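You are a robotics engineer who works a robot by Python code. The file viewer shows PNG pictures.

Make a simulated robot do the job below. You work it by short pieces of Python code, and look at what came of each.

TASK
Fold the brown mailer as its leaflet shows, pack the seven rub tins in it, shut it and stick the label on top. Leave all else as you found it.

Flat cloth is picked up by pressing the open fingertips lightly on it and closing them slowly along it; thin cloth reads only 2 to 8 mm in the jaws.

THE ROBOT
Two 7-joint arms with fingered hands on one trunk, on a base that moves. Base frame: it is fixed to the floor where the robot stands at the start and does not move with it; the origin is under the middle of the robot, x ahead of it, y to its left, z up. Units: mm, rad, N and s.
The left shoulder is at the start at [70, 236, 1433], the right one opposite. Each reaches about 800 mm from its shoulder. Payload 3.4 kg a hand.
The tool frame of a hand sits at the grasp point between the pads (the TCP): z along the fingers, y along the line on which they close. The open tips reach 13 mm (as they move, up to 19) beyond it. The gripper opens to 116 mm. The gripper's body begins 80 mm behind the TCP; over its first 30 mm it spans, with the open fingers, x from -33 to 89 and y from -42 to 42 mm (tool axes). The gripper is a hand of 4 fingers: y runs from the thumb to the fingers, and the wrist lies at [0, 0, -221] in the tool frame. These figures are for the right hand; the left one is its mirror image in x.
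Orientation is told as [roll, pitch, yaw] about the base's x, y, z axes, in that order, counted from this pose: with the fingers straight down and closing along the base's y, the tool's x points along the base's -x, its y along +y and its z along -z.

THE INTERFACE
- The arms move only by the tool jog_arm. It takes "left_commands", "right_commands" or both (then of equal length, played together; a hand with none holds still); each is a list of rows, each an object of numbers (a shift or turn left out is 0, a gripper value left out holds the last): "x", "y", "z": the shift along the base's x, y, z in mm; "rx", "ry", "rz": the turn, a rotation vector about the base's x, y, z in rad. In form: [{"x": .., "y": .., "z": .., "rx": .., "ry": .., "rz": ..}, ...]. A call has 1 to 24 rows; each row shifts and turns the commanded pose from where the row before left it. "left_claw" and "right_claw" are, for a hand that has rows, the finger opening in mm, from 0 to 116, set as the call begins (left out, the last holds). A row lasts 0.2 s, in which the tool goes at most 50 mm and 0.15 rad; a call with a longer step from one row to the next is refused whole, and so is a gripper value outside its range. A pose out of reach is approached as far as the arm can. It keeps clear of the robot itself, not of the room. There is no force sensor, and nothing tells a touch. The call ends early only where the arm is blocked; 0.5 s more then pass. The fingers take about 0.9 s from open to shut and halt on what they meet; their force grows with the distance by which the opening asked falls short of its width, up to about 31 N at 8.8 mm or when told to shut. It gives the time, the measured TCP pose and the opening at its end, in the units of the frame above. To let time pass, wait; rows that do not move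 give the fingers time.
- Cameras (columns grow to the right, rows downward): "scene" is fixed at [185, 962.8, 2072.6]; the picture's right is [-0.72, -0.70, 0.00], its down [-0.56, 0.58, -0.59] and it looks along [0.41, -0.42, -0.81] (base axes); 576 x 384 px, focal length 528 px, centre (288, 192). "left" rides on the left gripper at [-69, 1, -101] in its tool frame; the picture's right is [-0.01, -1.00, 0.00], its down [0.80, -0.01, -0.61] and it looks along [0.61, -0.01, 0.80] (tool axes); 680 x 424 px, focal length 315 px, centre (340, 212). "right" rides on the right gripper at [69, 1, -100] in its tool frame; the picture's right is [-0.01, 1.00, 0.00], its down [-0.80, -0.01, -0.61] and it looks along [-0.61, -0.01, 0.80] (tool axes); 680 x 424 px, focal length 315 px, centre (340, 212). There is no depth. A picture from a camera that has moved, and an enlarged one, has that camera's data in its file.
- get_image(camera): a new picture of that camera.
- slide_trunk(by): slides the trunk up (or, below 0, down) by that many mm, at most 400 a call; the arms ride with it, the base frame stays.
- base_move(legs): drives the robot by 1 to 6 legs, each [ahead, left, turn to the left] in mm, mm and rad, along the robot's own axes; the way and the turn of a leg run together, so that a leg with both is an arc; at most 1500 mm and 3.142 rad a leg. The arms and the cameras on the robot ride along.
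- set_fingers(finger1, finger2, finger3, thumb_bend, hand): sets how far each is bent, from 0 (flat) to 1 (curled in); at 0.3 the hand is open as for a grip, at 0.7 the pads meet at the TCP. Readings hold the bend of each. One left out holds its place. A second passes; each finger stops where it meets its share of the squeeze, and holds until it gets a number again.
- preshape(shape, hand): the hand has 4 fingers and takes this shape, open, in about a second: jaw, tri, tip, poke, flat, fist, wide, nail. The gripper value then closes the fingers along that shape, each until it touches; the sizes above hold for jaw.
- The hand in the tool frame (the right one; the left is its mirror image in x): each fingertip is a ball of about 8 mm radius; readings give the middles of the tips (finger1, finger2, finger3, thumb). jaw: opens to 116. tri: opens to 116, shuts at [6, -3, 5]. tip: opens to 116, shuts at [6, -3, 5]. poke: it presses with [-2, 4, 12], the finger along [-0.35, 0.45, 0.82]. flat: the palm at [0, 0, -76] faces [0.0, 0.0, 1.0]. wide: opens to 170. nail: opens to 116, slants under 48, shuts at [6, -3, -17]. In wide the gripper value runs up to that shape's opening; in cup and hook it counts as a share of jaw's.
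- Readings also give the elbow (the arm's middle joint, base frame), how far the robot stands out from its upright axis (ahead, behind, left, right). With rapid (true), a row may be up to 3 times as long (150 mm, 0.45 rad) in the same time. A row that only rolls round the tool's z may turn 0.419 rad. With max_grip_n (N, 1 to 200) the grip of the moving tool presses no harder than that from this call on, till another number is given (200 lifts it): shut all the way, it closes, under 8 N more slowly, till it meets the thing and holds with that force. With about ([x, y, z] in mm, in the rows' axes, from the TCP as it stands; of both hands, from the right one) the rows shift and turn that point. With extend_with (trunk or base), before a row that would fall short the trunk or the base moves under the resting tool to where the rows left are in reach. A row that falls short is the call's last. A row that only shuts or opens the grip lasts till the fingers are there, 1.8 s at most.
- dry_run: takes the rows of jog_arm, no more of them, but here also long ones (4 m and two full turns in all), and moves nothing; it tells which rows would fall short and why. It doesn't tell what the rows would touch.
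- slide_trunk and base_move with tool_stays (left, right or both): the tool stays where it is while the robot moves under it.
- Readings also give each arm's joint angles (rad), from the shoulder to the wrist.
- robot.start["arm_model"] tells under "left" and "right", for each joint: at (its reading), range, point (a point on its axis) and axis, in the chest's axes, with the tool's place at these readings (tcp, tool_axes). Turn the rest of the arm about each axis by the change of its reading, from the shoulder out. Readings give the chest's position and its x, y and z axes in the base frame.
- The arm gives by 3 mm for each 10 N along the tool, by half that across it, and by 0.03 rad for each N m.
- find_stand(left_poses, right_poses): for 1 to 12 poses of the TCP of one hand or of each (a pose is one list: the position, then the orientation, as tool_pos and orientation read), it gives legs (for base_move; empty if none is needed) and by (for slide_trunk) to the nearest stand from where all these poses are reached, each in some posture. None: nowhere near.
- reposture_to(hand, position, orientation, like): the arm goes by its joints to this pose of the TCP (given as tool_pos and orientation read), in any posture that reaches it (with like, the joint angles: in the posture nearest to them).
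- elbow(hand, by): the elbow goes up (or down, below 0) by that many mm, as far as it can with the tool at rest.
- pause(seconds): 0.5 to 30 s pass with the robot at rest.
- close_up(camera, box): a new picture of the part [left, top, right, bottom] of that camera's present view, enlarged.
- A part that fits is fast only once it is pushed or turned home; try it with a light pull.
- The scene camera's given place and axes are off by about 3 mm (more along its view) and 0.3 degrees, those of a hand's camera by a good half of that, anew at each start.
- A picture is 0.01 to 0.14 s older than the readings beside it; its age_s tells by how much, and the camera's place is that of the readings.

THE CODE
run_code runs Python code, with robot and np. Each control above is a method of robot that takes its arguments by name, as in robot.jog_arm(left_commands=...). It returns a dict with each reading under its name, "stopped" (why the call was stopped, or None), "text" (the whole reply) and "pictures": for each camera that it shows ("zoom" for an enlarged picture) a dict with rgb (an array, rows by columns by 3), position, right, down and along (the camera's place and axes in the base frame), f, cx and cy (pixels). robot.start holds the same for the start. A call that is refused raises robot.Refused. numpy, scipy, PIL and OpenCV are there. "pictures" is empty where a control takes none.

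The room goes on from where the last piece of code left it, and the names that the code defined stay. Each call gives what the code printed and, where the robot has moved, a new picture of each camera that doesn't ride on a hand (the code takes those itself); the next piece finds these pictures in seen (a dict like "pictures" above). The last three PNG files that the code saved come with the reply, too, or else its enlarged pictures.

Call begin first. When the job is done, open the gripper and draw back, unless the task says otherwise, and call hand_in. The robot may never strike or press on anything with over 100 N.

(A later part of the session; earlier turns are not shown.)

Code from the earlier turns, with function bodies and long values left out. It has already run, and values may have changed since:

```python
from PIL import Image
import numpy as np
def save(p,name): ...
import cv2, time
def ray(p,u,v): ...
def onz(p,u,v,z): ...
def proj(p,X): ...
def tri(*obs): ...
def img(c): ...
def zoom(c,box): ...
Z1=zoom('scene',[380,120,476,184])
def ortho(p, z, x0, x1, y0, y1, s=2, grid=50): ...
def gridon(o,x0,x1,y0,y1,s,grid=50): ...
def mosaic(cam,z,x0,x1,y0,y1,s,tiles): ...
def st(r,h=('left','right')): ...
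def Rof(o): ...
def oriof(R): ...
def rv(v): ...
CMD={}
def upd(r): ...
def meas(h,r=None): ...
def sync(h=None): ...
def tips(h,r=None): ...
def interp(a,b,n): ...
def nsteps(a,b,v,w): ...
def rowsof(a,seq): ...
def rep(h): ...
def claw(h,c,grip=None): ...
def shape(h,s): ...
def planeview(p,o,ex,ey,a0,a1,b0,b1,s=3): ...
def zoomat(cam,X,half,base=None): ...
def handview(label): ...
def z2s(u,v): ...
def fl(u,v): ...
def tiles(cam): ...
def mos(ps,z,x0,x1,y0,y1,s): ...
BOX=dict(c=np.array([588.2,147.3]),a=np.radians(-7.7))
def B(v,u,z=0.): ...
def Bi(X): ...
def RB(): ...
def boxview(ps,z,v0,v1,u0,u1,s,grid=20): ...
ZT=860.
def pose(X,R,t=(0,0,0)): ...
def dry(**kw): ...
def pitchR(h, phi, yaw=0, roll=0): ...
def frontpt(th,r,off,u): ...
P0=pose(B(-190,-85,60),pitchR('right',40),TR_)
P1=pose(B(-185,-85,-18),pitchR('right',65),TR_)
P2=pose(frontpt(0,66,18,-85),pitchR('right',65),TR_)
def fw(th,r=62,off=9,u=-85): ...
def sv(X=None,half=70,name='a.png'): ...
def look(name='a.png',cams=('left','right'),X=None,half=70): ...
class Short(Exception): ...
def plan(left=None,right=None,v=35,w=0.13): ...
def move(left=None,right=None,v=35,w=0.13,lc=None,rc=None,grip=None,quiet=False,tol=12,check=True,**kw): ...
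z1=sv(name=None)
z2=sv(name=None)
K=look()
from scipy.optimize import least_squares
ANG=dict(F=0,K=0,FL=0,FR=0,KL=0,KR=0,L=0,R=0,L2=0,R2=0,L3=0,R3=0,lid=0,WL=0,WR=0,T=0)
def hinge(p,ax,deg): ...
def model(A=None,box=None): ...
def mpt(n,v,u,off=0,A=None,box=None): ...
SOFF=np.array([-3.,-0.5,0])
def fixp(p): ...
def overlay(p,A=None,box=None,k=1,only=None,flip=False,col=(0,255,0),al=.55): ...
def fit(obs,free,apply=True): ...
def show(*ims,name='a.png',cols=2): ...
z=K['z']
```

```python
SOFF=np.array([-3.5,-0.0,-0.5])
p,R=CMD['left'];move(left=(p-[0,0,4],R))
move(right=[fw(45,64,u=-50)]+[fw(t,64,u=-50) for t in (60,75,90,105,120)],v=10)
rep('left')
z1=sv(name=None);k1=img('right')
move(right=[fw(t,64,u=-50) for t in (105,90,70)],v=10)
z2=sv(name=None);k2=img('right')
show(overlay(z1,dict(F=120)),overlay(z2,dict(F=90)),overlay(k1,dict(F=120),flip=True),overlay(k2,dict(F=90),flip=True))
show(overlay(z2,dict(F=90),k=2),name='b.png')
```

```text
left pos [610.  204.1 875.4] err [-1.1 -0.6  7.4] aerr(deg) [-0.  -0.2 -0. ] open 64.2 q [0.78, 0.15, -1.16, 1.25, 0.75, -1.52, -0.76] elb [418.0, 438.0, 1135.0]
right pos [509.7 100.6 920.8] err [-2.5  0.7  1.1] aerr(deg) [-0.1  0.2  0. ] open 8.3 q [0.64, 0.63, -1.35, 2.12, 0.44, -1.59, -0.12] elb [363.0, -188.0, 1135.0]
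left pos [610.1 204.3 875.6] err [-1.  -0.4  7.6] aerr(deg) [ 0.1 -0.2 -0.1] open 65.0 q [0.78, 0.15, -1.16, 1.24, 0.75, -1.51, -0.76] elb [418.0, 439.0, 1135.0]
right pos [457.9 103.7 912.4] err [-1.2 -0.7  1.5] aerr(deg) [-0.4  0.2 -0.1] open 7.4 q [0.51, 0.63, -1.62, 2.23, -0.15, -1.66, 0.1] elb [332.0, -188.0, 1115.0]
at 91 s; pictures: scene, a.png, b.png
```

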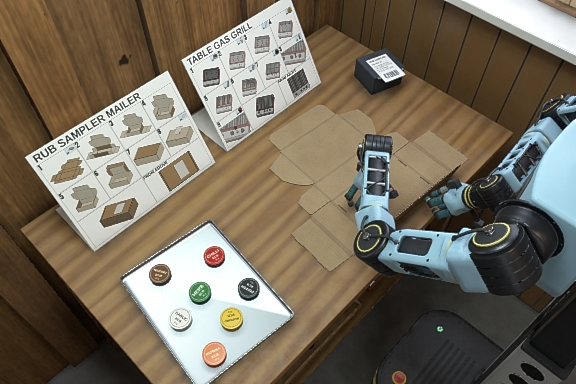

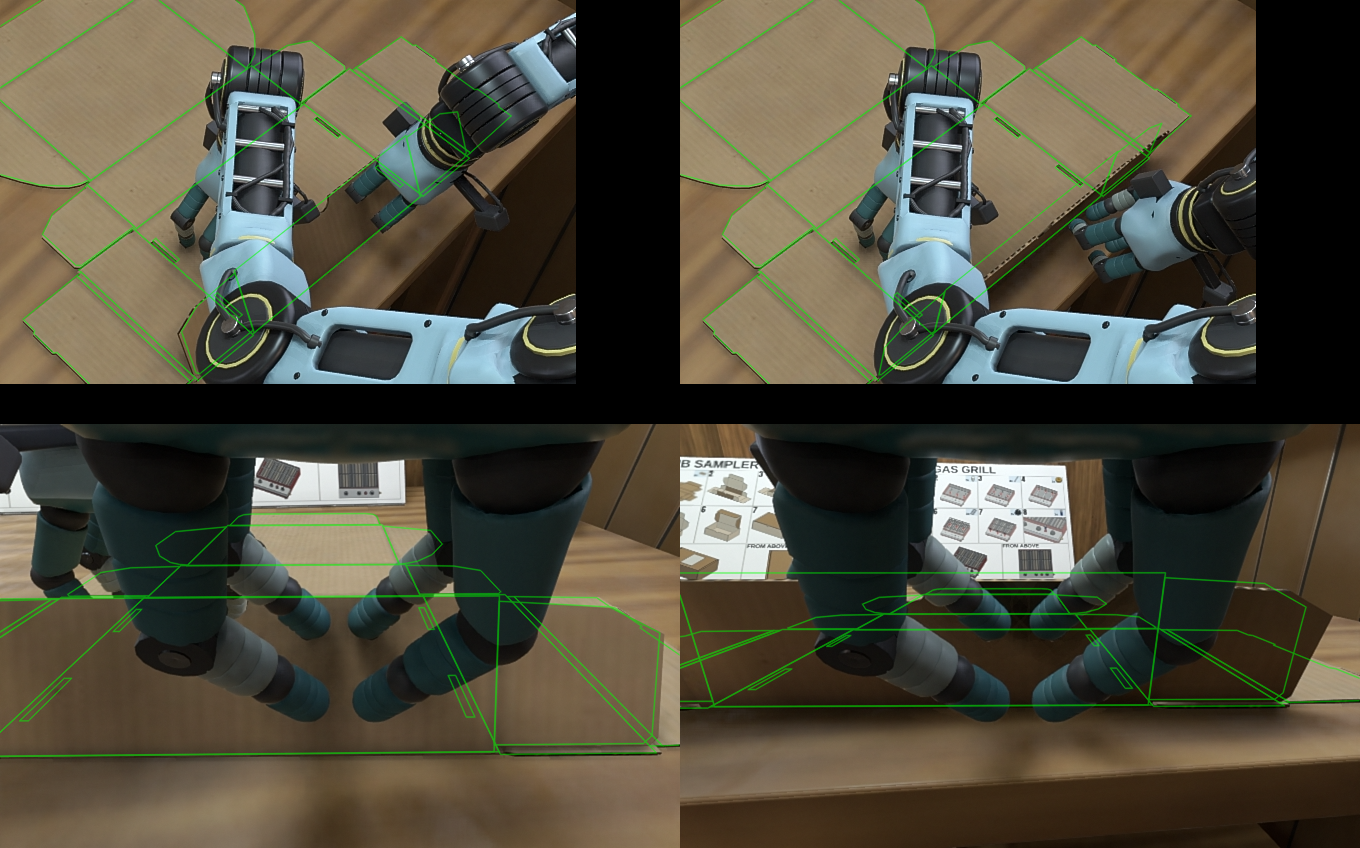

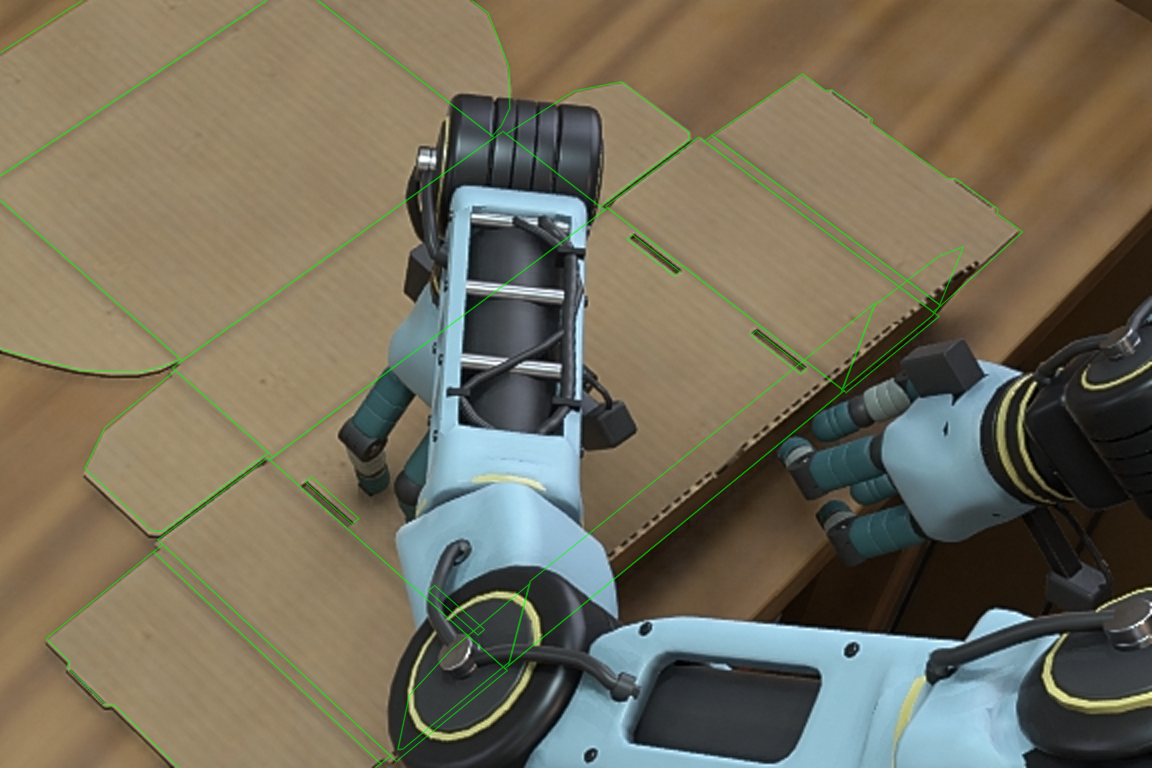

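```python
fit([(z2,(979/2,263/2),'FR',(-140.5,-203))],['F'])
fit([(k2,(680-(1332-680),424-(614-424)),'FR',(-140.5,-203))],['F'])
fit([(k1,(680-(664),424-(634-424)),'FR',(-140.5,-203))],['F'],apply=False)
upd(robot.pause(seconds=10));k3=img('right')
show(overlay(k2,flip=True),overlay(k3,flip=True))
```

```text
{'F': np.float64(78.7)} res mm [ 0.9 -1. ]
{'F': np.float64(75.7)} res mm [ 0.7 -1.2]
{'F': np.float64(118.0)} res mm [-0.   0.4]
at 101 s; pictures: scene, a.png
```

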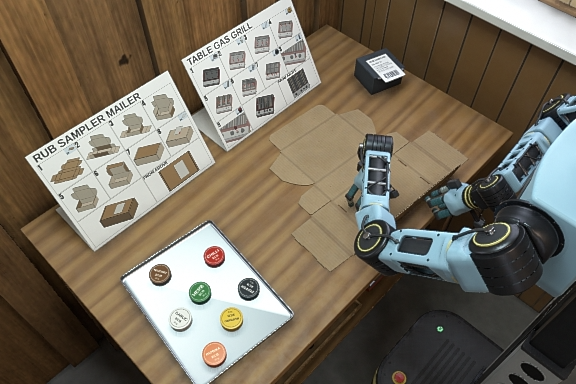

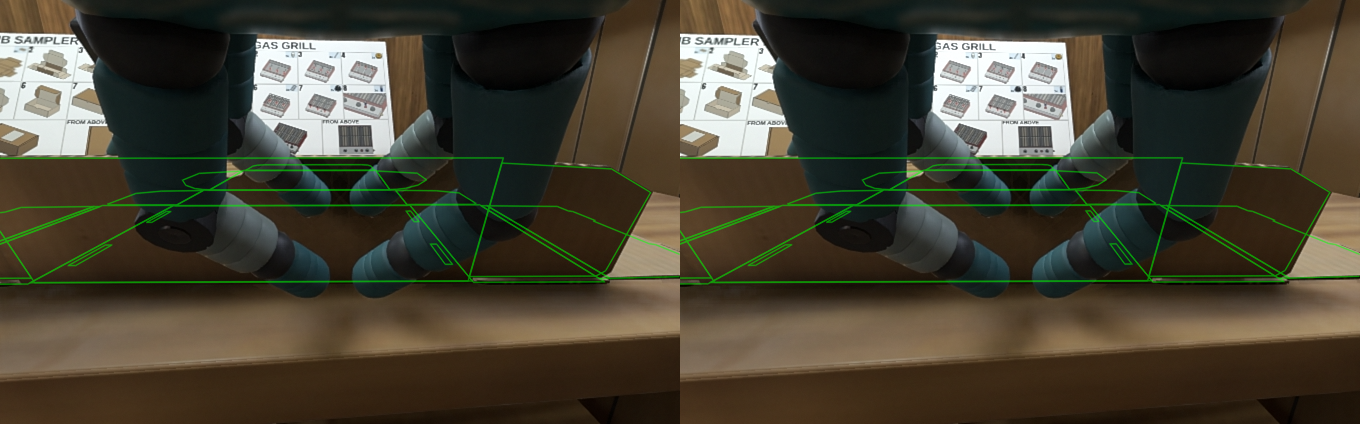

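```python
move(right=[fw(t,64,u=-50) for t in (90,105,120)],v=10)
upd(robot.pause(seconds=15));k1=img('right')
move(right=[fw(t,64,u=-50) for t in (105,90,70)],v=10)
k2=img('right')
show(overlay(k1,dict(F=118),flip=True),overlay(k2,flip=True))
```

```text
right pos [511.4  99.2 921. ] err [-0.8 -0.7  1.3] aerr(deg) [ 0.   0.2 -0. ] open 8.2 q [0.65, 0.64, -1.36, 2.12, 0.45, -1.58, -0.12] elb [361.0, -190.0, 1139.0]
right pos [457.8 104.1 912.5] err [-1.3 -0.3  1.6] aerr(deg) [ 0.1 -0.1  0. ] open 7.8 q [0.51, 0.64, -1.63, 2.24, -0.15, -1.65, 0.11] elb [332.0, -190.0, 1116.0]
at 120 s; pictures: scene, a.png
```

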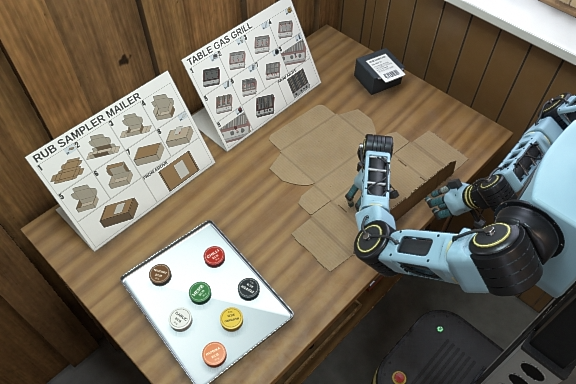

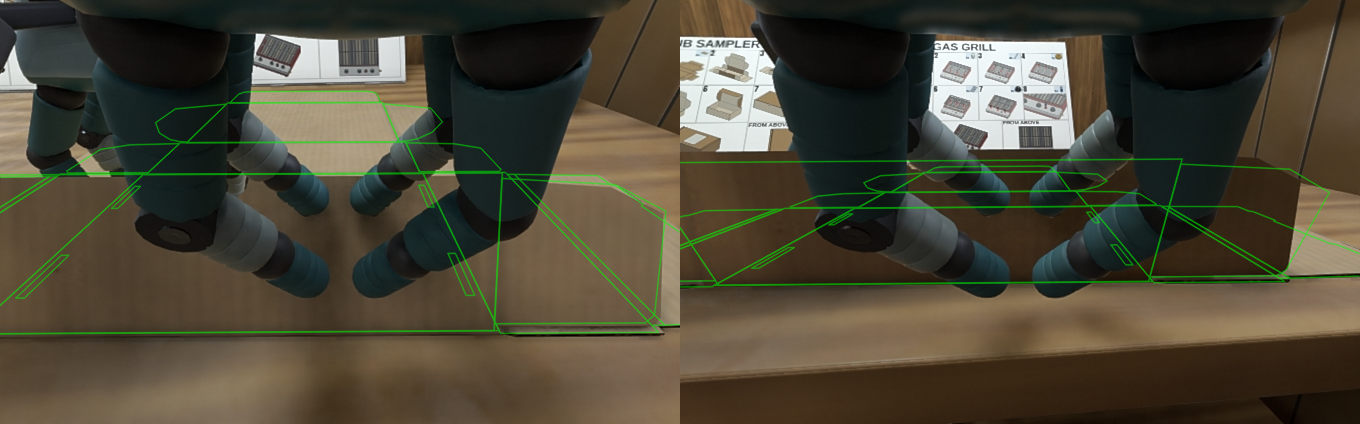

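```python
fit([(k2,(680-(1300-680),424-(181)),'FR',(-140.5,-203))],['F'])
z2=sv(B(-60,-120,30),35,None);k2=img('right')
show(overlay(z2,k=2),overlay(k2,k=2,flip=True),cols=1)
```

```text
{'F': np.float64(93.1)} res mm [ 0.1 -0.6]
at 120 s; pictures: a.png
```

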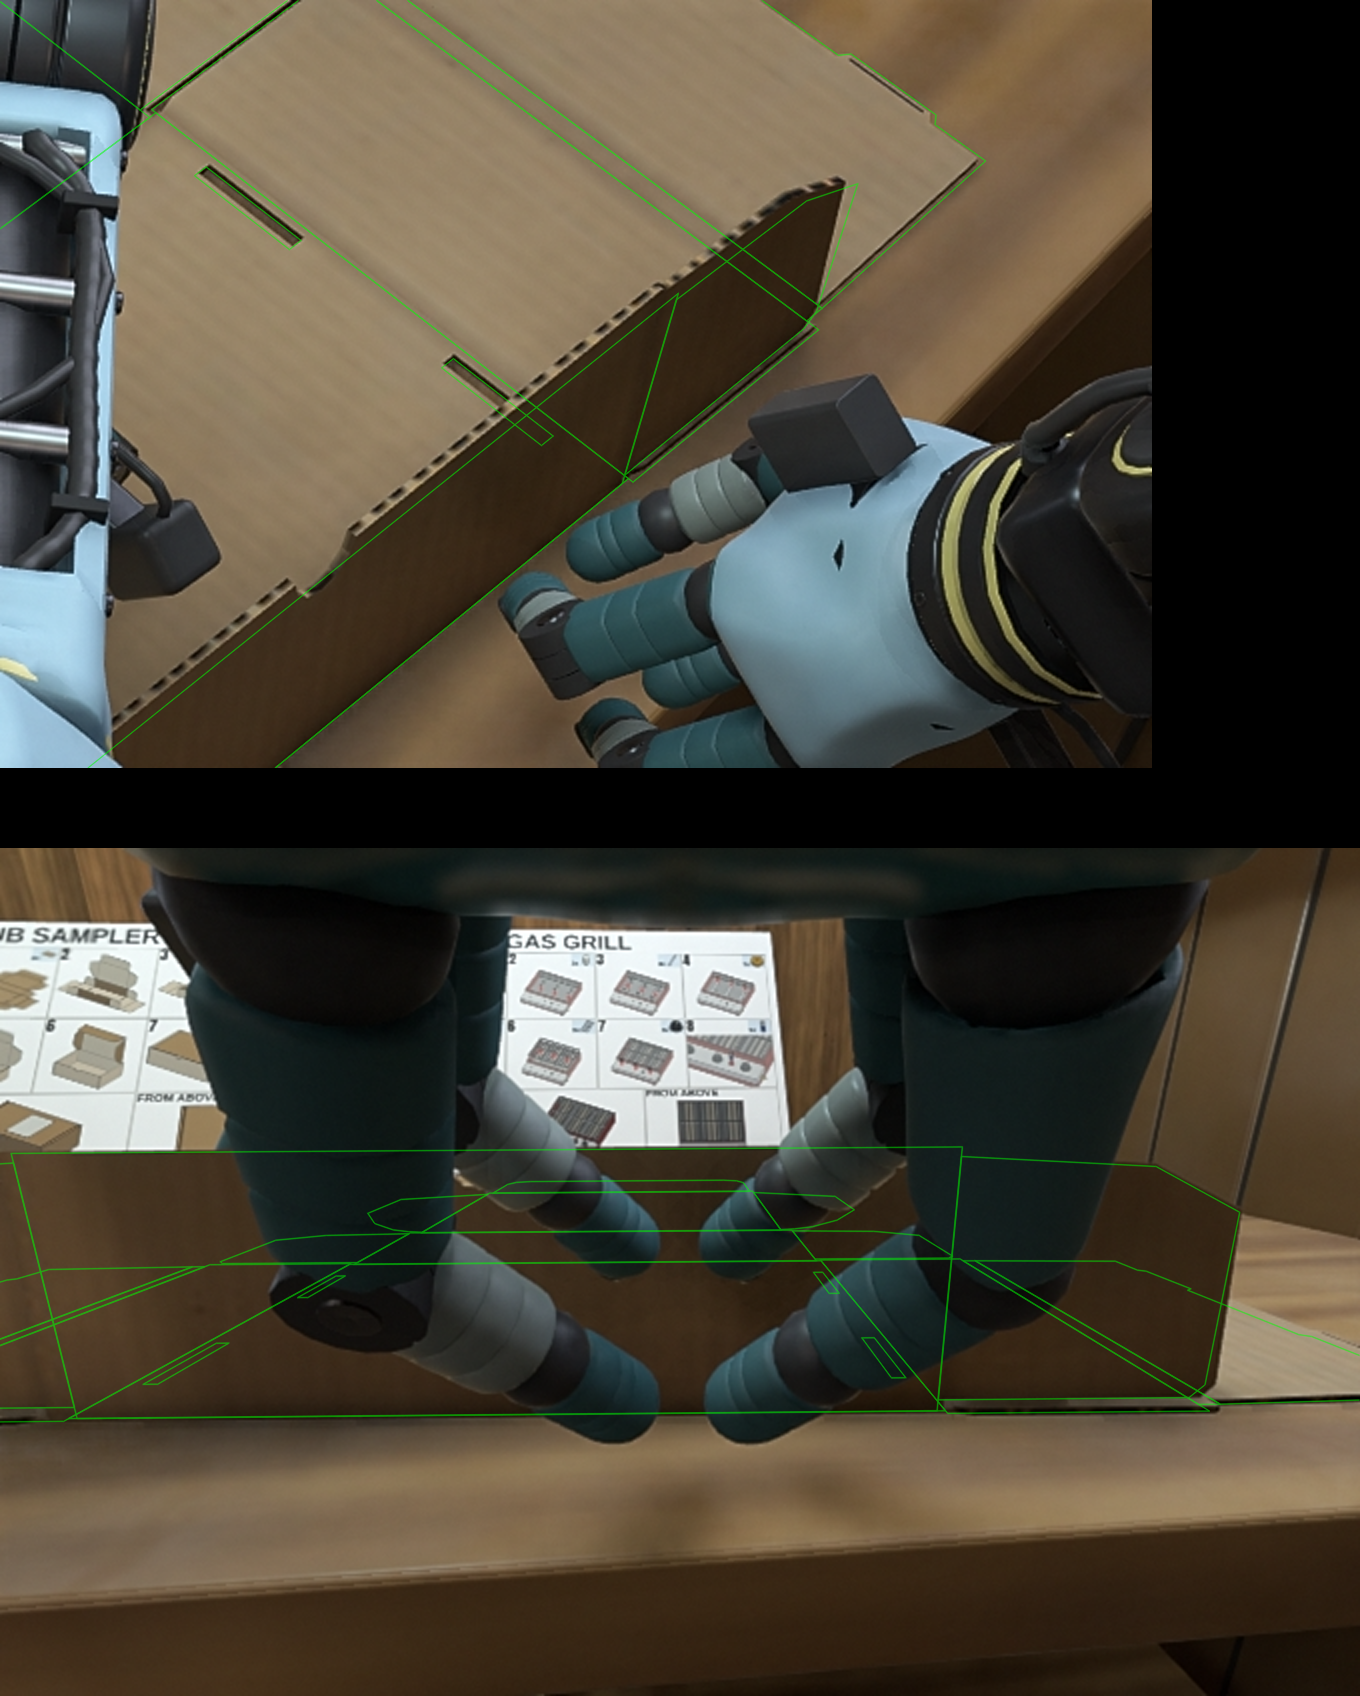

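```python
ANG['F']=94.5
move(right=[(B(-150,-60,70),pitchR('right',25)),(B(-110,-170,130),pitchR('right',5))])
p,R=CMD['left'];p=p+[0,0,4.5];move(left=(p,R))
def dragto(h,c,a,v=8):
    p,R=CMD[h];da=a-BOX['a'];Q=rv([0,0,da])
    c0=np.array([*BOX['c'],0]);c1=np.array([*c,0])
    move(**{h:(c1+Q@(p-c0),Q@R)},v=v,w=0.02)
    BOX['c']=np.array(c,float);BOX['a']=a
dragto('left',[548,180],0.)
z=sv(B(60,0,0),95,None);show(overlay(z,k=2))
```

```text
right pos [470.  -16.2 990.9] err [-0.1  0.7  0.9] aerr(deg) [0.1 0.2 0.3] open 7.8 q [0.69, 1.14, -1.12, 2.41, 1.0, -1.55, -0.31] elb [315.0, -286.0, 1226.0]
left pos [609.6 203.9 876.7] err [-1.5 -0.8  4.2] aerr(deg) [-0.2  0.1 -0.1] open 64.7 q [0.78, 0.16, -1.16, 1.26, 0.76, -1.52, -0.75] elb [420.0, 438.0, 1135.0]
left pos [560.2 242.  876.3] err [ 0.4 -0.8  3.8] aerr(deg) [-0.2 -0.3 -0.3] open 62.5 q [0.65, 0.36, -1.15, 1.6, 0.72, -1.57, -0.58] elb [385.0, 497.0, 1119.0]
at 124 s; pictures: scene, a.png
```

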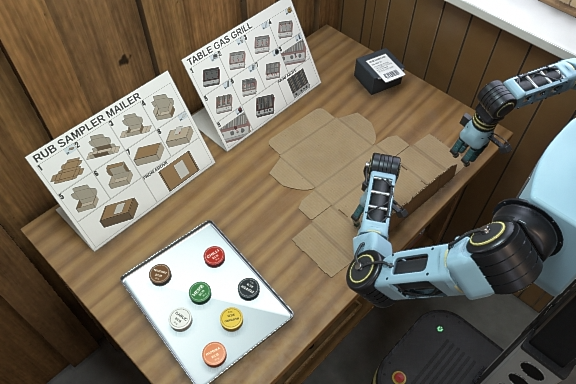

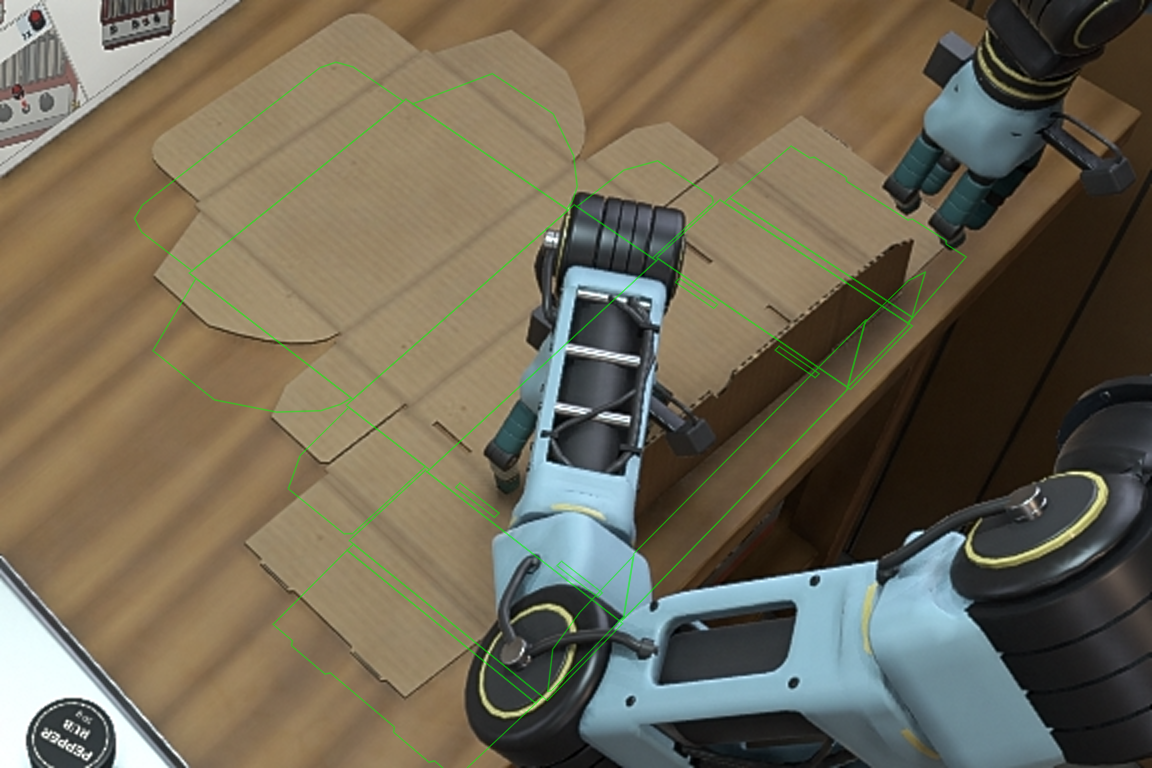

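```python
fit([(z,(802/2,116/2),'R3',(77,-285)),(z,(246/2,543/2),'L3',(77,285)),(z,(406/2,696/2),'L3',(-77,285)),(z,(452/2,437/2),'sLb',(43.6,121.6)),(z,(156/2,275/2),'WL',(287.5,185.5)),(z,(513/2,31/2),'WR',(287.5,-185.5))],['x','y','a'])
p,R=CMD['left'];move(left=(p+[0,0,20],R))
RL=pitchR('left',0)
move(left=(B(25,20,30),RL),lc=116)
for zz in [18,16,14,12,10]:
    r=move(left=(B(25,20,zz),RL),v=10,quiet=True)
    print(zz,Bi(meas('left')[0]),np.round([Bi(t)[2] for t in tips('left')],1),r['left_opening'],r['left_bend'])
dragto('left',[548,180],0.)
z=sv(B(60,0,0),95,None);show(overlay(z,k=2))
```

```text
{'x': np.float64(582.3), 'y': np.float64(154.9), 'a': np.float64(-4.6)} res mm [-0.   0.7 -1.2 -1.4  0.5  1.9  2.4 -0.4 -1.6 -0.5 -0.1 -0.7]
left pos [559.2 245.4 891.4] err [-0.6  2.6 -1.1] aerr(deg) [-0.2 -0.   0.1] open 66.0 q [0.65, 0.38, -1.13, 1.64, 0.74, -1.61, -0.57] elb [392.0, 501.0, 1123.0]
left pos [607.1 174.  888.7] err [-1.7  1.1 -1.3] aerr(deg) [-0.1  0.5 -0. ] open 114.9 q [0.79, 0.07, -1.15, 1.22, 0.74, -1.56, -0.67] elb [422.0, 417.0, 1138.0]
18 [23.3 21.6 16.7] [11.4 12.1 11.9 11.6] 114.9 [0.3, 0.3, 0.3, 0.31]
16 [23.8 21.2 14.8] [ 9.5 10.2 10.   9.7] 114.9 [0.3, 0.3, 0.3, 0.31]
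14 [23.7 20.9 14.5] [9.  9.8 9.2 9. ] 116.2 [0.3, 0.3, 0.29, 0.22]
12 [23.7 21.6 14.1] [ 9.8  9.4 10.3  9.7] 115.5 [0.3, 0.3, 0.29, 0.3]
10 [23.6 21.7 13.8] [ 9.2 10.  10.   9.3] 115.4 [0.29, 0.3, 0.3, 0.3]
left pos [572.4 198.6 873.5] err [-0.6 -1.4  3.5] aerr(deg) [ 0.1 -0.4 -0.7] open 114.8 q [0.68, 0.2, -1.16, 1.43, 0.69, -1.57, -0.54] elb [400.0, 452.0, 1120.0]
at 132 s; pictures: scene, a.png
```

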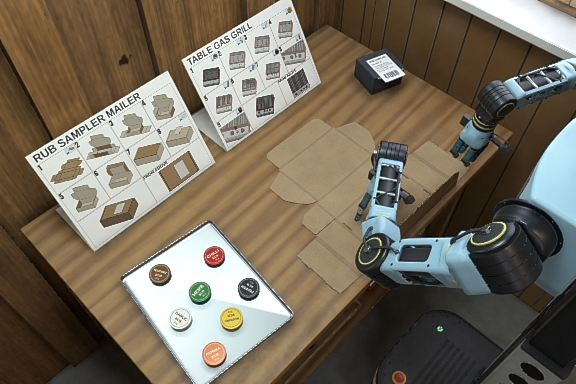

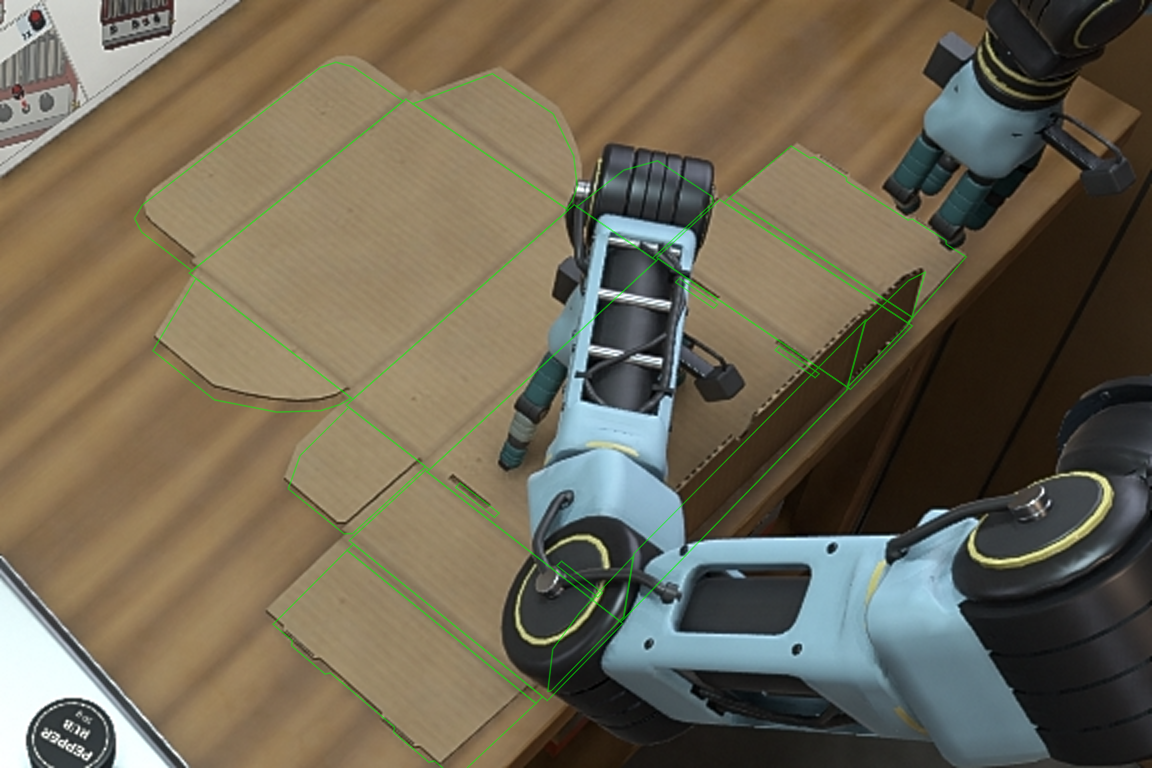

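```python
fit([(z,(797/2,143/2),'R3',(77,-285)),(z,(267/2,611/2),'L3',(77,285)),(z,(441/2,762/2),'L3',(-77,285)),(z,(470/2,491/2),'sLb',(43.6,121.6)),(z,(157/2,338/2),'WL',(287.5,185.5)),(z,(500/2,67/2),'WR',(287.5,-185.5))],['x','y','a'])
p,R=CMD['left'];move(left=(p+[0,0,25],R))
move(right=(B(0,-200,130),pitchR('right',0)))
r=upd(robot.base_move(legs=[[50,0,0]],tool_stays='both'));print(r['stopped'],r['robot x, y, heading']);sync()
rep('left');rep('right')
def frame(z,y):
    z=np.array(z,float);z/=np.linalg.norm(z);y=np.array(y,float);y-=z*(y@z);y/=np.linalg.norm(y)
    return RB()@np.stack([np.cross(y,z),y,z],1)
def incl(az,e):
    # fingers point along azimuth az (deg from +v toward +u), e deg below the horizontal; +y of the tool up/forward
    a=np.radians(az);e=np.radians(e);d=np.array([np.cos(a),np.sin(a),0])
    return frame(d*np.cos(e)-np.array([0,0,1])*np.sin(e),d*np.sin(e)+np.array([0,0,1])*np.cos(e))
Rn=incl(90,45)
Pn=pose(B(257,-200,40),Rn,(0,-33,5))
dry(right=[(B(150,-200,130),incl(90,70)),Pn])
```

```text
{'x': np.float64(552.6), 'y': np.float64(177.0), 'a': np.float64(-1.3)} res mm [-0.1  0.8 -0.8 -1.2  1.3  2.2  1.8 -0.7 -2.2 -1.6  0.   0. ]
left pos [570.5 202.5 894.5] err [-2.5  2.5 -0.5] aerr(deg) [-0.3  0.1 -0.1] open 116.0 q [0.69, 0.22, -1.14, 1.5, 0.72, -1.62, -0.52] elb [402.0, 459.0, 1121.0]
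right pos [549.5 -23.3 990.8] err [ 1.5 -0.3  0.8] aerr(deg) [0.2 0.2 0.2] open 7.8 q [0.81, 0.97, -1.08, 2.05, 1.14, -1.61, -0.58] elb [352.0, -260.0, 1209.0]
None [196.0, 189.3, -0.007]
left pos [570.4 202.3 894.9] err [0. 0. 0.] aerr(deg) [0. 0. 0.] open 116.0 q [0.62, 0.29, -1.19, 1.69, 0.69, -1.66, -0.4] elb [436.0, 478.0, 1109.0]
right pos [549.  -23.1 990.8] err [0. 0. 0.] aerr(deg) [0. 0. 0.] open 7.8 q [0.74, 1.08, -1.08, 2.25, 1.12, -1.59, -0.48] elb [380.0, -276.0, 1220.0]
right hand would fall short: row 2 (row 2: the arm is stretched; short by 15.0 mm and 0.052 rad; the last pose is in reach with the trunk moved by -50.0 mm; with extend_with the robot looks for a place from which the rows are in reach)
right fingertips at the last pose, as now bent (base frame): [[786.0, 2.0, 932.0], [824.0, 2.0, 932.0], [824.0, -15.0, 915.0], [786.0, -14.0, 915.0]]
at 136 s; pictures: scene
```

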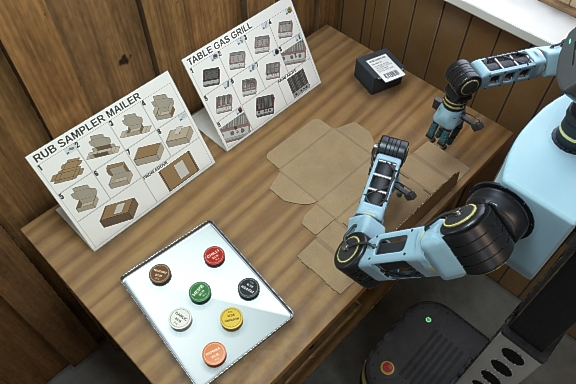

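```python
move(left=[(B(5,-10,35),pitchR('left',0)),(B(5,-10,16),None)],quiet=True);move(left=(B(5,-10,9),None),v=5)
Rn=incl(59,40);nn=np.array([np.cos(np.radians(59)),np.sin(np.radians(59))])
TT=(0,-38,5.5)
def wp(d,z,R=None): return pose(B(208+nn[0]*d,-174.3+nn[1]*d,z),Rn if R is None else R,TT)
move(right=[(B(130,-200,130),incl(80,70)),wp(-18,35)],rc=60)
for zz in [16,12,10,8,6]:
    r=move(right=wp(-18,zz),v=10,quiet=True)
    print(zz,meas('right')[0]-CMD['right'][0],np.round([Bi(t) for t in tips('right')[2:]],1).ravel(),r['right_opening'],r['right_bend'])
k=img('right');X=tips('right')[3]
show(overlay(k,flip=True),zoomat('right',X,50,k)['rgb'][::-1,::-1],overlay(sv(B(200,-170,0),32,None)))
```

```text
left pos [558.2 164.6 873.1] err [ 0.8 -2.3  4.1] aerr(deg) [ 0.1 -0.1  0.2] open 115.2 q [0.61, 0.18, -1.25, 1.57, 0.63, -1.61, -0.38] elb [433.0, 447.0, 1104.0]
right pos [758.1   0.5 928.2] err [0.3 0.7 0.6] aerr(deg) [0.1 0.3 0.1] open 60.1 q [0.49, 0.77, -0.74, 1.38, 1.64, -0.77, -1.03] elb [380.0, -224.0, 1148.0]
16 [ 1.3 -1.   0.1] [ 216.1 -200.8   15.8  183.1 -182.1   16.2] 60.1 [0.5, 0.49, 0.5, 0.49]
12 [0.7 0.3 0.2] [ 215.4 -199.5   11.9  182.4 -180.8   12.3] 60.1 [0.5, 0.49, 0.5, 0.49]
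10 [ 0.8 -0.7  0.3] [ 215.5 -200.5   10.   182.6 -181.8   10.4] 60.1 [0.5, 0.49, 0.5, 0.49]
8 [ 1.4 -0.3 -0.5] [ 216.1 -200.1    7.2  183.2 -181.4    7.6] 59.5 [0.5, 0.49, 0.5, 0.49]
6 [ 1.1 -0.6  0.9] [ 215.7 -199.1    7.9  184.2 -180.5    8.6] 58.3 [0.5, 0.49, 0.5, 0.5]
at 144 s; pictures: scene, a.png
```

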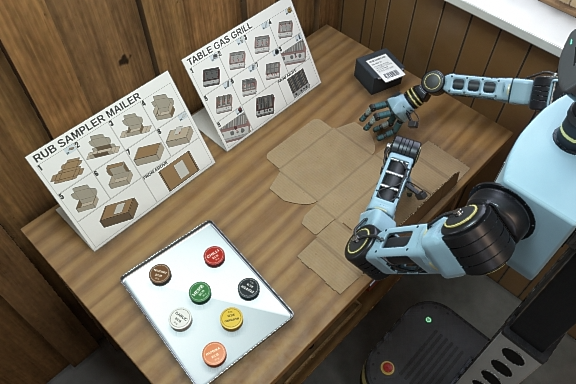

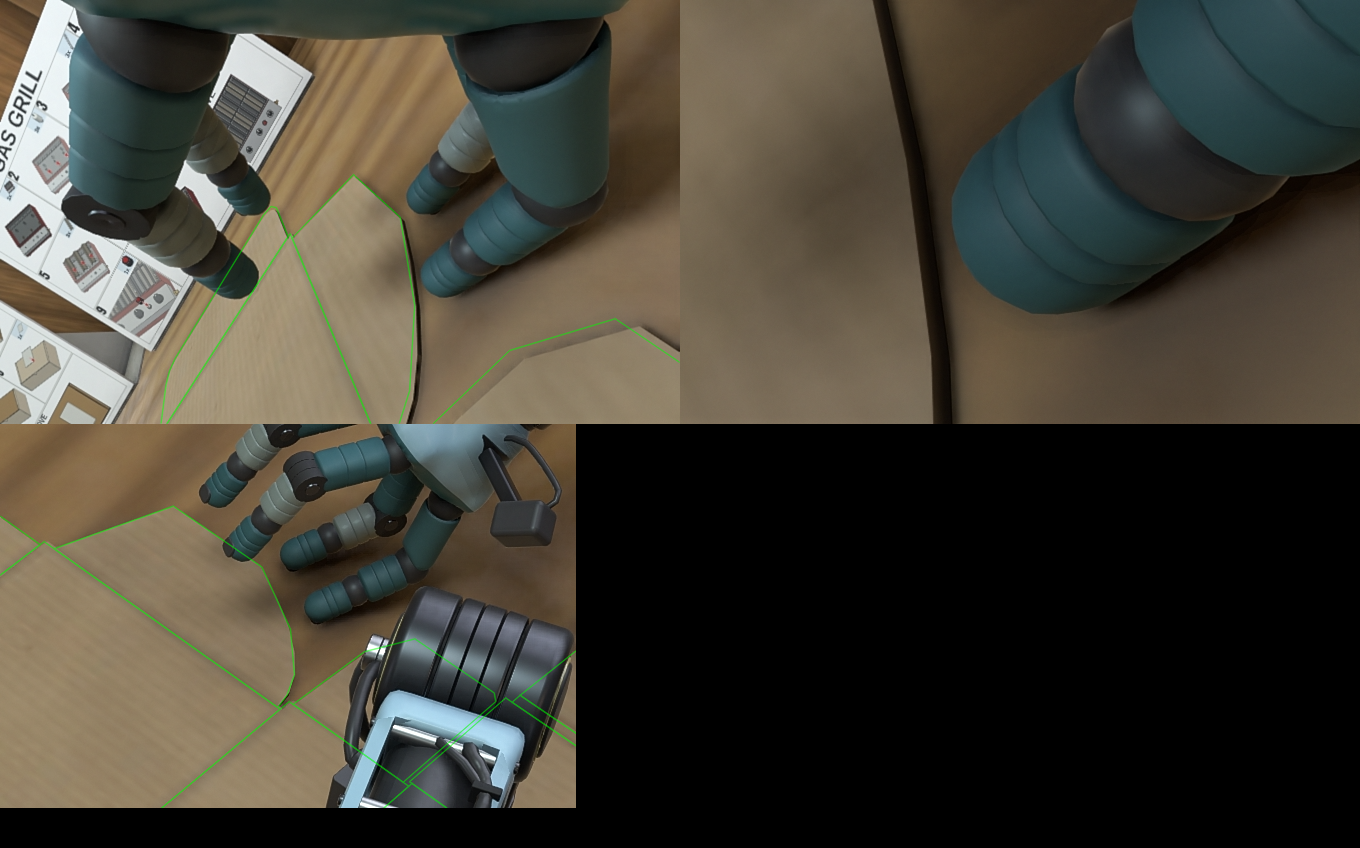

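```python
ims=[]
for d in [-6,-2,3,10]:
    r=move(right=wp(d,6),v=3,quiet=True)
    print(d,meas('right')[0]-CMD['right'][0],np.round([Bi(t) for t in tips('right')[2:]],1).ravel(),r['right_opening'],r['right_bend'])
    k=img('right');X=tips('right')[2:].mean(0)
    ims.append(overlay(zoomat('right',X,80,k),flip=True))
show(*ims)
```

```text
-6 [ 0.1 -2.6  2.5] [ 220.1 -192.8    9.3  189.2 -174.3    9.5] 59.6 [0.5, 0.49, 0.49, 0.49]
-2 [-1.2 -3.2  1. ] [ 221.4 -188.9    7.5  189.5 -170.     7.5] 59.9 [0.5, 0.49, 0.49, 0.5]
3 [-0.4 -4.   2.9] [ 224.3 -187.6    9.   192.6 -167.4    9. ] 61.0 [0.5, 0.49, 0.49, 0.49]
10 [-0.5 -3.   2.9] [ 228.8 -179.9    9.1  197.5 -160.4    9.4] 60.1 [0.5, 0.49, 0.49, 0.49]
at 148 s; pictures: scene, a.png
```

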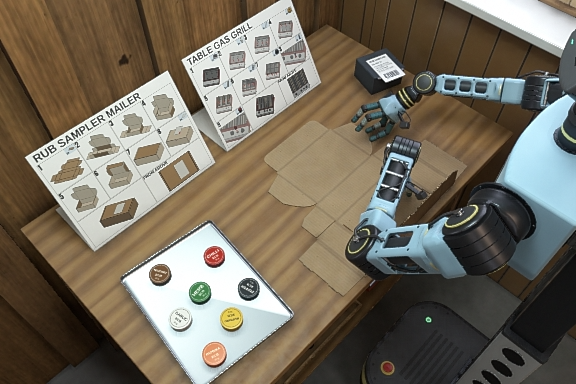

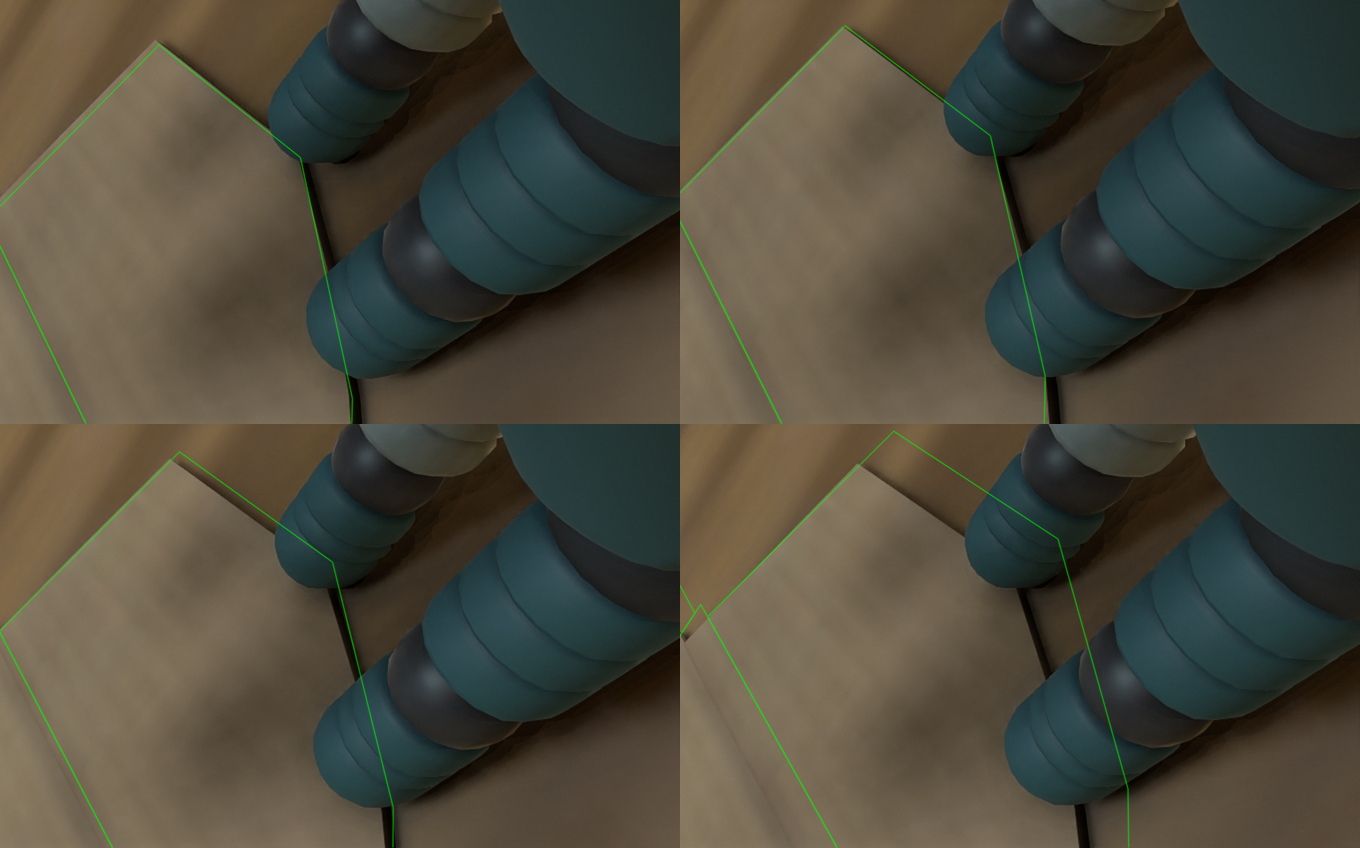

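```python
ims=[]
for d,zz in [(11,12),(12,18),(14,28),(17,40)]:
    r=move(right=wp(d,zz),v=3,quiet=True)
    print(d,meas('right')[0]-CMD['right'][0],np.round([Bi(t) for t in tips('right')[2:]],1).ravel(),r['right_opening'],r['right_bend'])
    k=img('right');X=tips('right')[2:].mean(0)
    ims.append(overlay(zoomat('right',X,110,k),flip=True))
show(*ims)
```

```text
11 [ 0.6 -0.6  0.2] [ 230.6 -176.4   12.1  199.1 -155.6   13.3] 59.3 [0.5, 0.5, 0.49, 0.5]
12 [-0.3  0.2  0.7] [ 230.1 -174.7   18.6  198.6 -153.9   19.8] 59.5 [0.5, 0.5, 0.49, 0.5]
14 [ 0.5 -0.2 -0.7] [ 232.  -173.4   27.2  200.5 -152.6   28.4] 59.5 [0.5, 0.5, 0.49, 0.5]
17 [-0.2 -1.  -0.6] [ 232.9 -171.6   39.3  201.4 -150.9   40.5] 59.5 [0.5, 0.5, 0.49, 0.5]
at 154 s; pictures: scene, a.png
```

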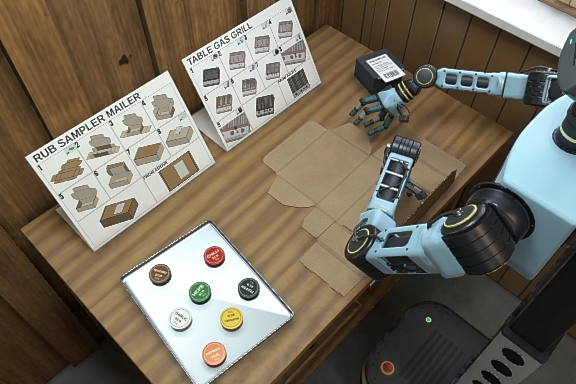

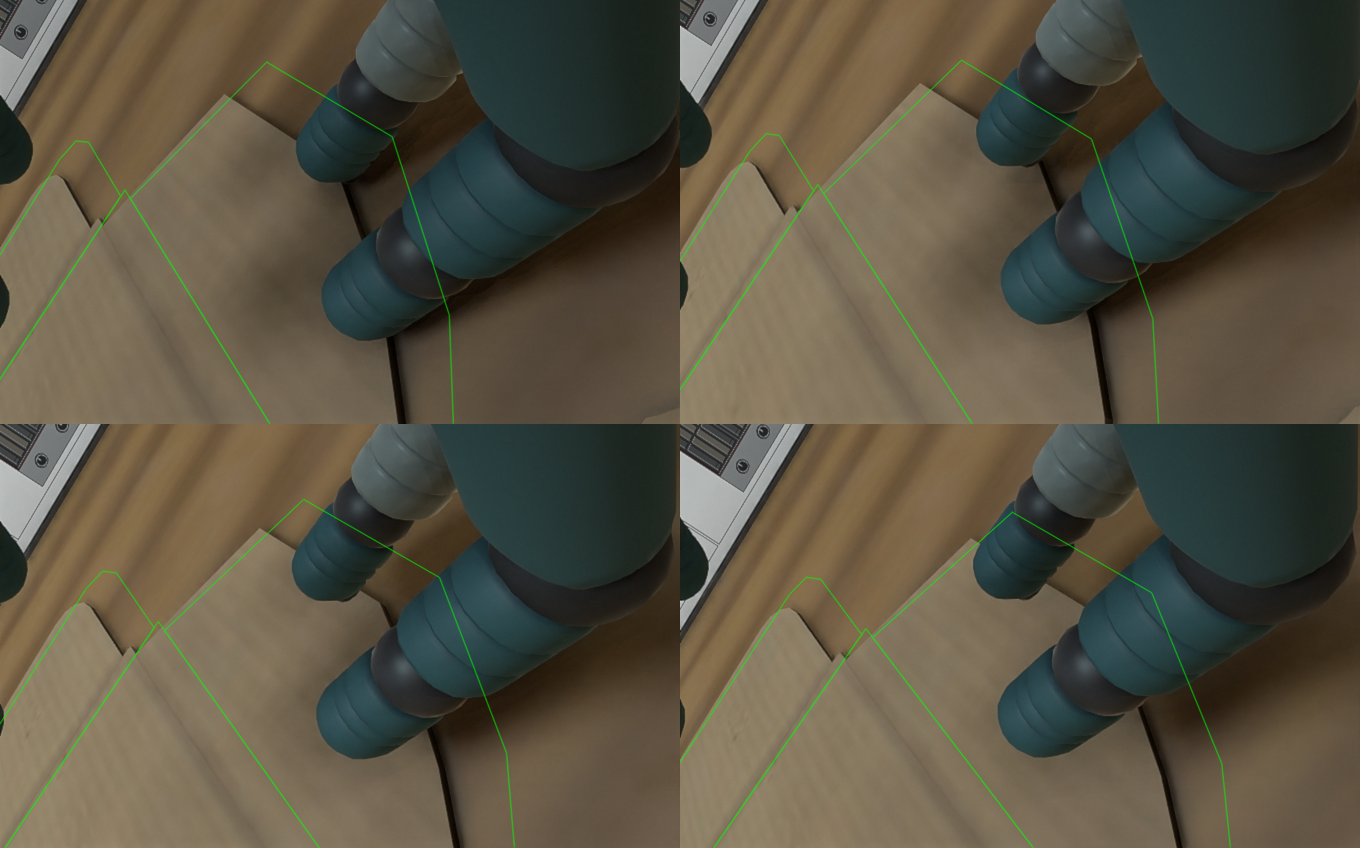

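```python
move(right=wp(-30,40))
p,R=CMD['left'];move(left=(p+[0,0,110],R))
move(left=(B(-80,0,135),pitchR('left',0,-90)),lc=50)
z=sv(B(60,0,0),95,None);show(overlay(z,k=2))
```

```text
right pos [750.8 -11.3 931.3] err [-0.5 -1.  -1.3] aerr(deg) [-0.1  0.1 -0. ] open 59.5 q [0.46, 0.82, -0.73, 1.42, 1.66, -0.76, -1.04] elb [373.0, -235.0, 1149.0]
left pos [557.7 164.1 977.4] err [ 0.3 -2.8 -1.6] aerr(deg) [ 0.1 -0.1  0. ] open 114.6 q [0.75, 0.19, -1.18, 1.8, 0.79, -1.86, -0.27] elb [466.0, 450.0, 1132.0]
left pos [473.3 176.8 994. ] err [ 0.6 -2.  -1. ] aerr(deg) [ 0.1 -0.   0.1] open 49.6 q [0.99, 0.3, -1.5, 2.11, 1.03, -1.75, -1.43] elb [499.0, 477.0, 1177.0]
at 159 s; pictures: scene, a.png
```

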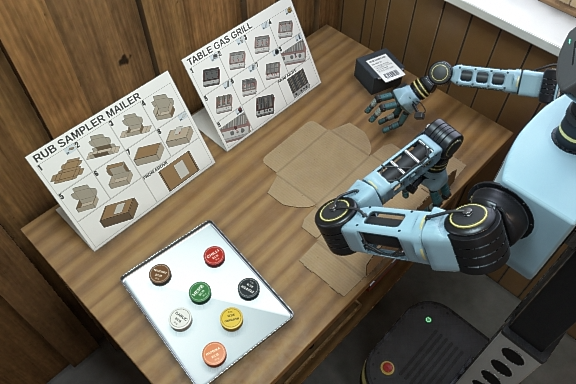

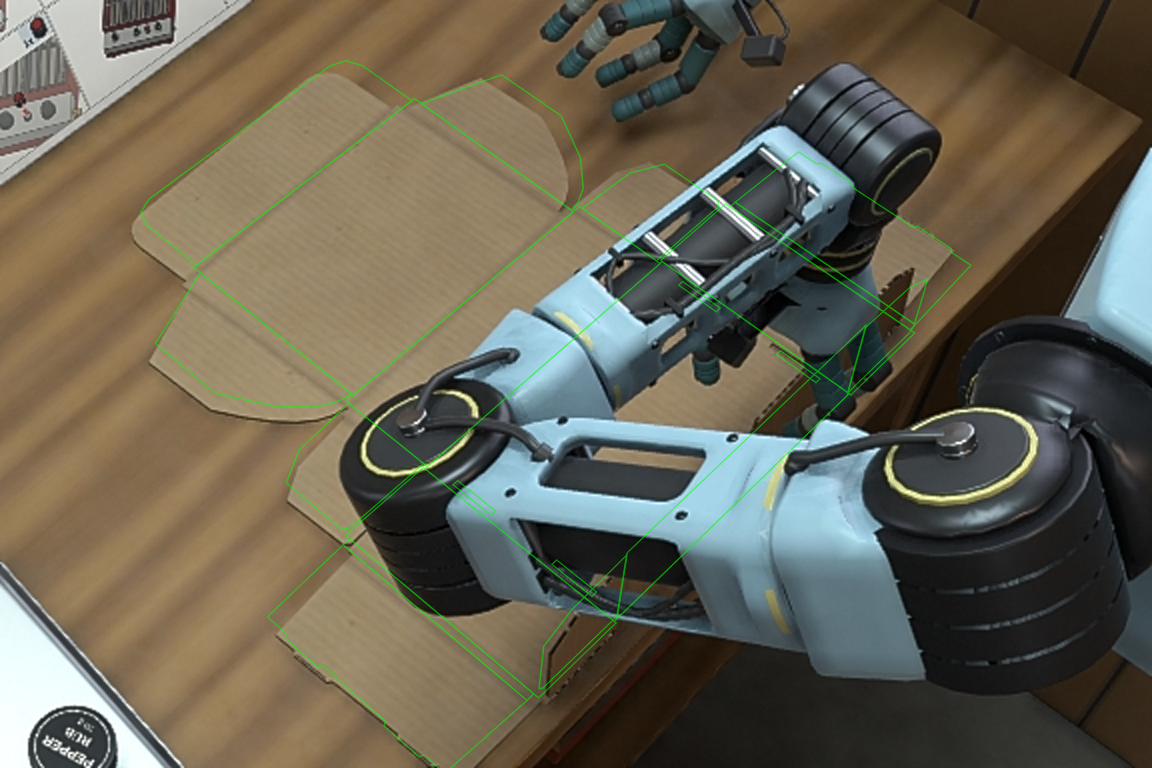

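```python
fit([(z,(953/2,251/2),'R3',(-77,-285)),(z,(276/2,635/2),'L3',(77,285)),(z,(149/2,362/2),'WL',(287.5,185.5)),(z,(482/2,79/2),'WR',(287.5,-185.5))],['x','y','a'])
k=img('left')
move(left=(B(-79,0,100),pitchR('left',0,-90)))
k2=img('left')
show(overlay(k,flip=True),overlay(k2,flip=True))
```

```text
{'x': np.float64(553.6), 'y': np.float64(178.0), 'a': np.float64(1.4)} res mm [ 1.9  0.9  0.5 -0.8 -0.4  0.1 -1.9 -0.5]
left pos [474.8 175.  958.9] err [ 0.2 -1.  -1.1] aerr(deg) [ 0.1 -0.2  0.1] open 49.8 q [0.95, 0.31, -1.56, 2.04, 0.95, -1.68, -1.41] elb [484.0, 480.0, 1165.0]
at 160 s; pictures: scene, a.png
```

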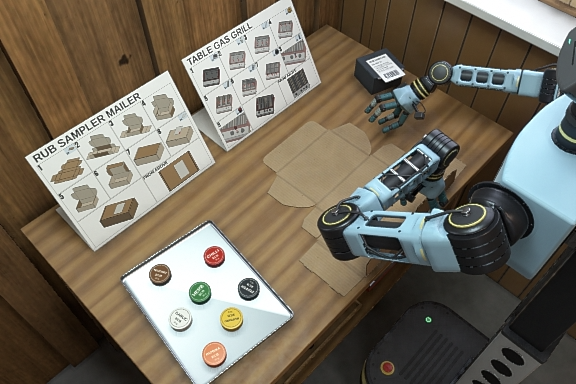

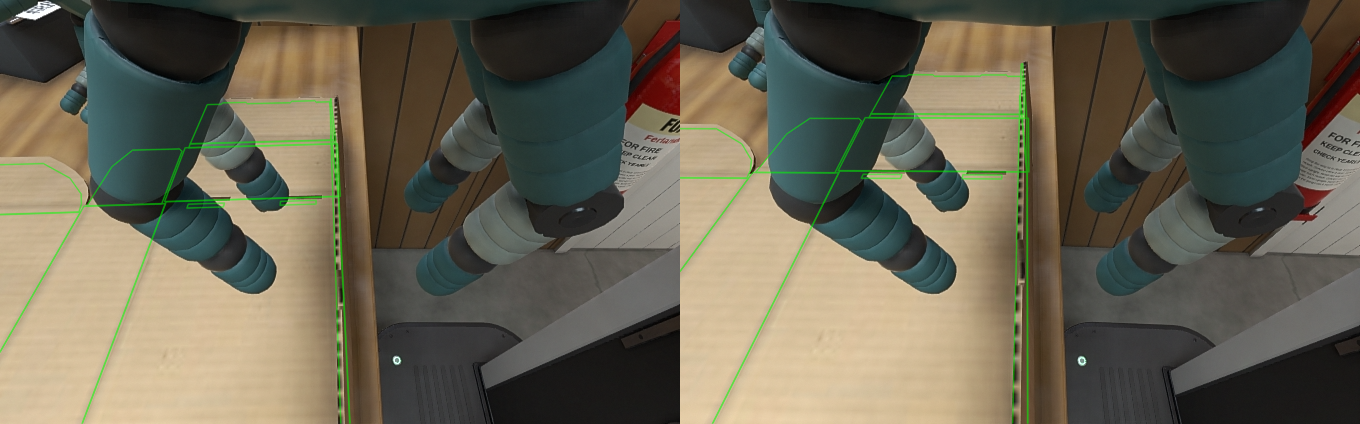

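```python
move(left=(B(-79,0,45),None),v=20)
print(claw('left',0,grip=20))
move(left=(B(-66,0,145),None),v=15)
k=img('right');z=sv(B(100,-50,20),70,None)
show(overlay(k,flip=True),overlay(z))
```

```text
left pos [475.2 174.5 903.6] err [ 0.6 -1.5 -1.4] aerr(deg) [ 0.2 -0.1  0.1] open 49.8 q [0.88, 0.31, -1.64, 1.92, 0.86, -1.55, -1.46] elb [478.0, 479.0, 1151.0]
0.0
left pos [ 488.3  175.4 1003.9] err [ 0.7 -1.  -1.1] aerr(deg) [ 0.1 -0.1  0.1] open 0.0 q [1.01, 0.3, -1.46, 2.08, 1.07, -1.76, -1.41] elb [497.0, 478.0, 1185.0]
at 166 s; pictures: scene, a.png
```

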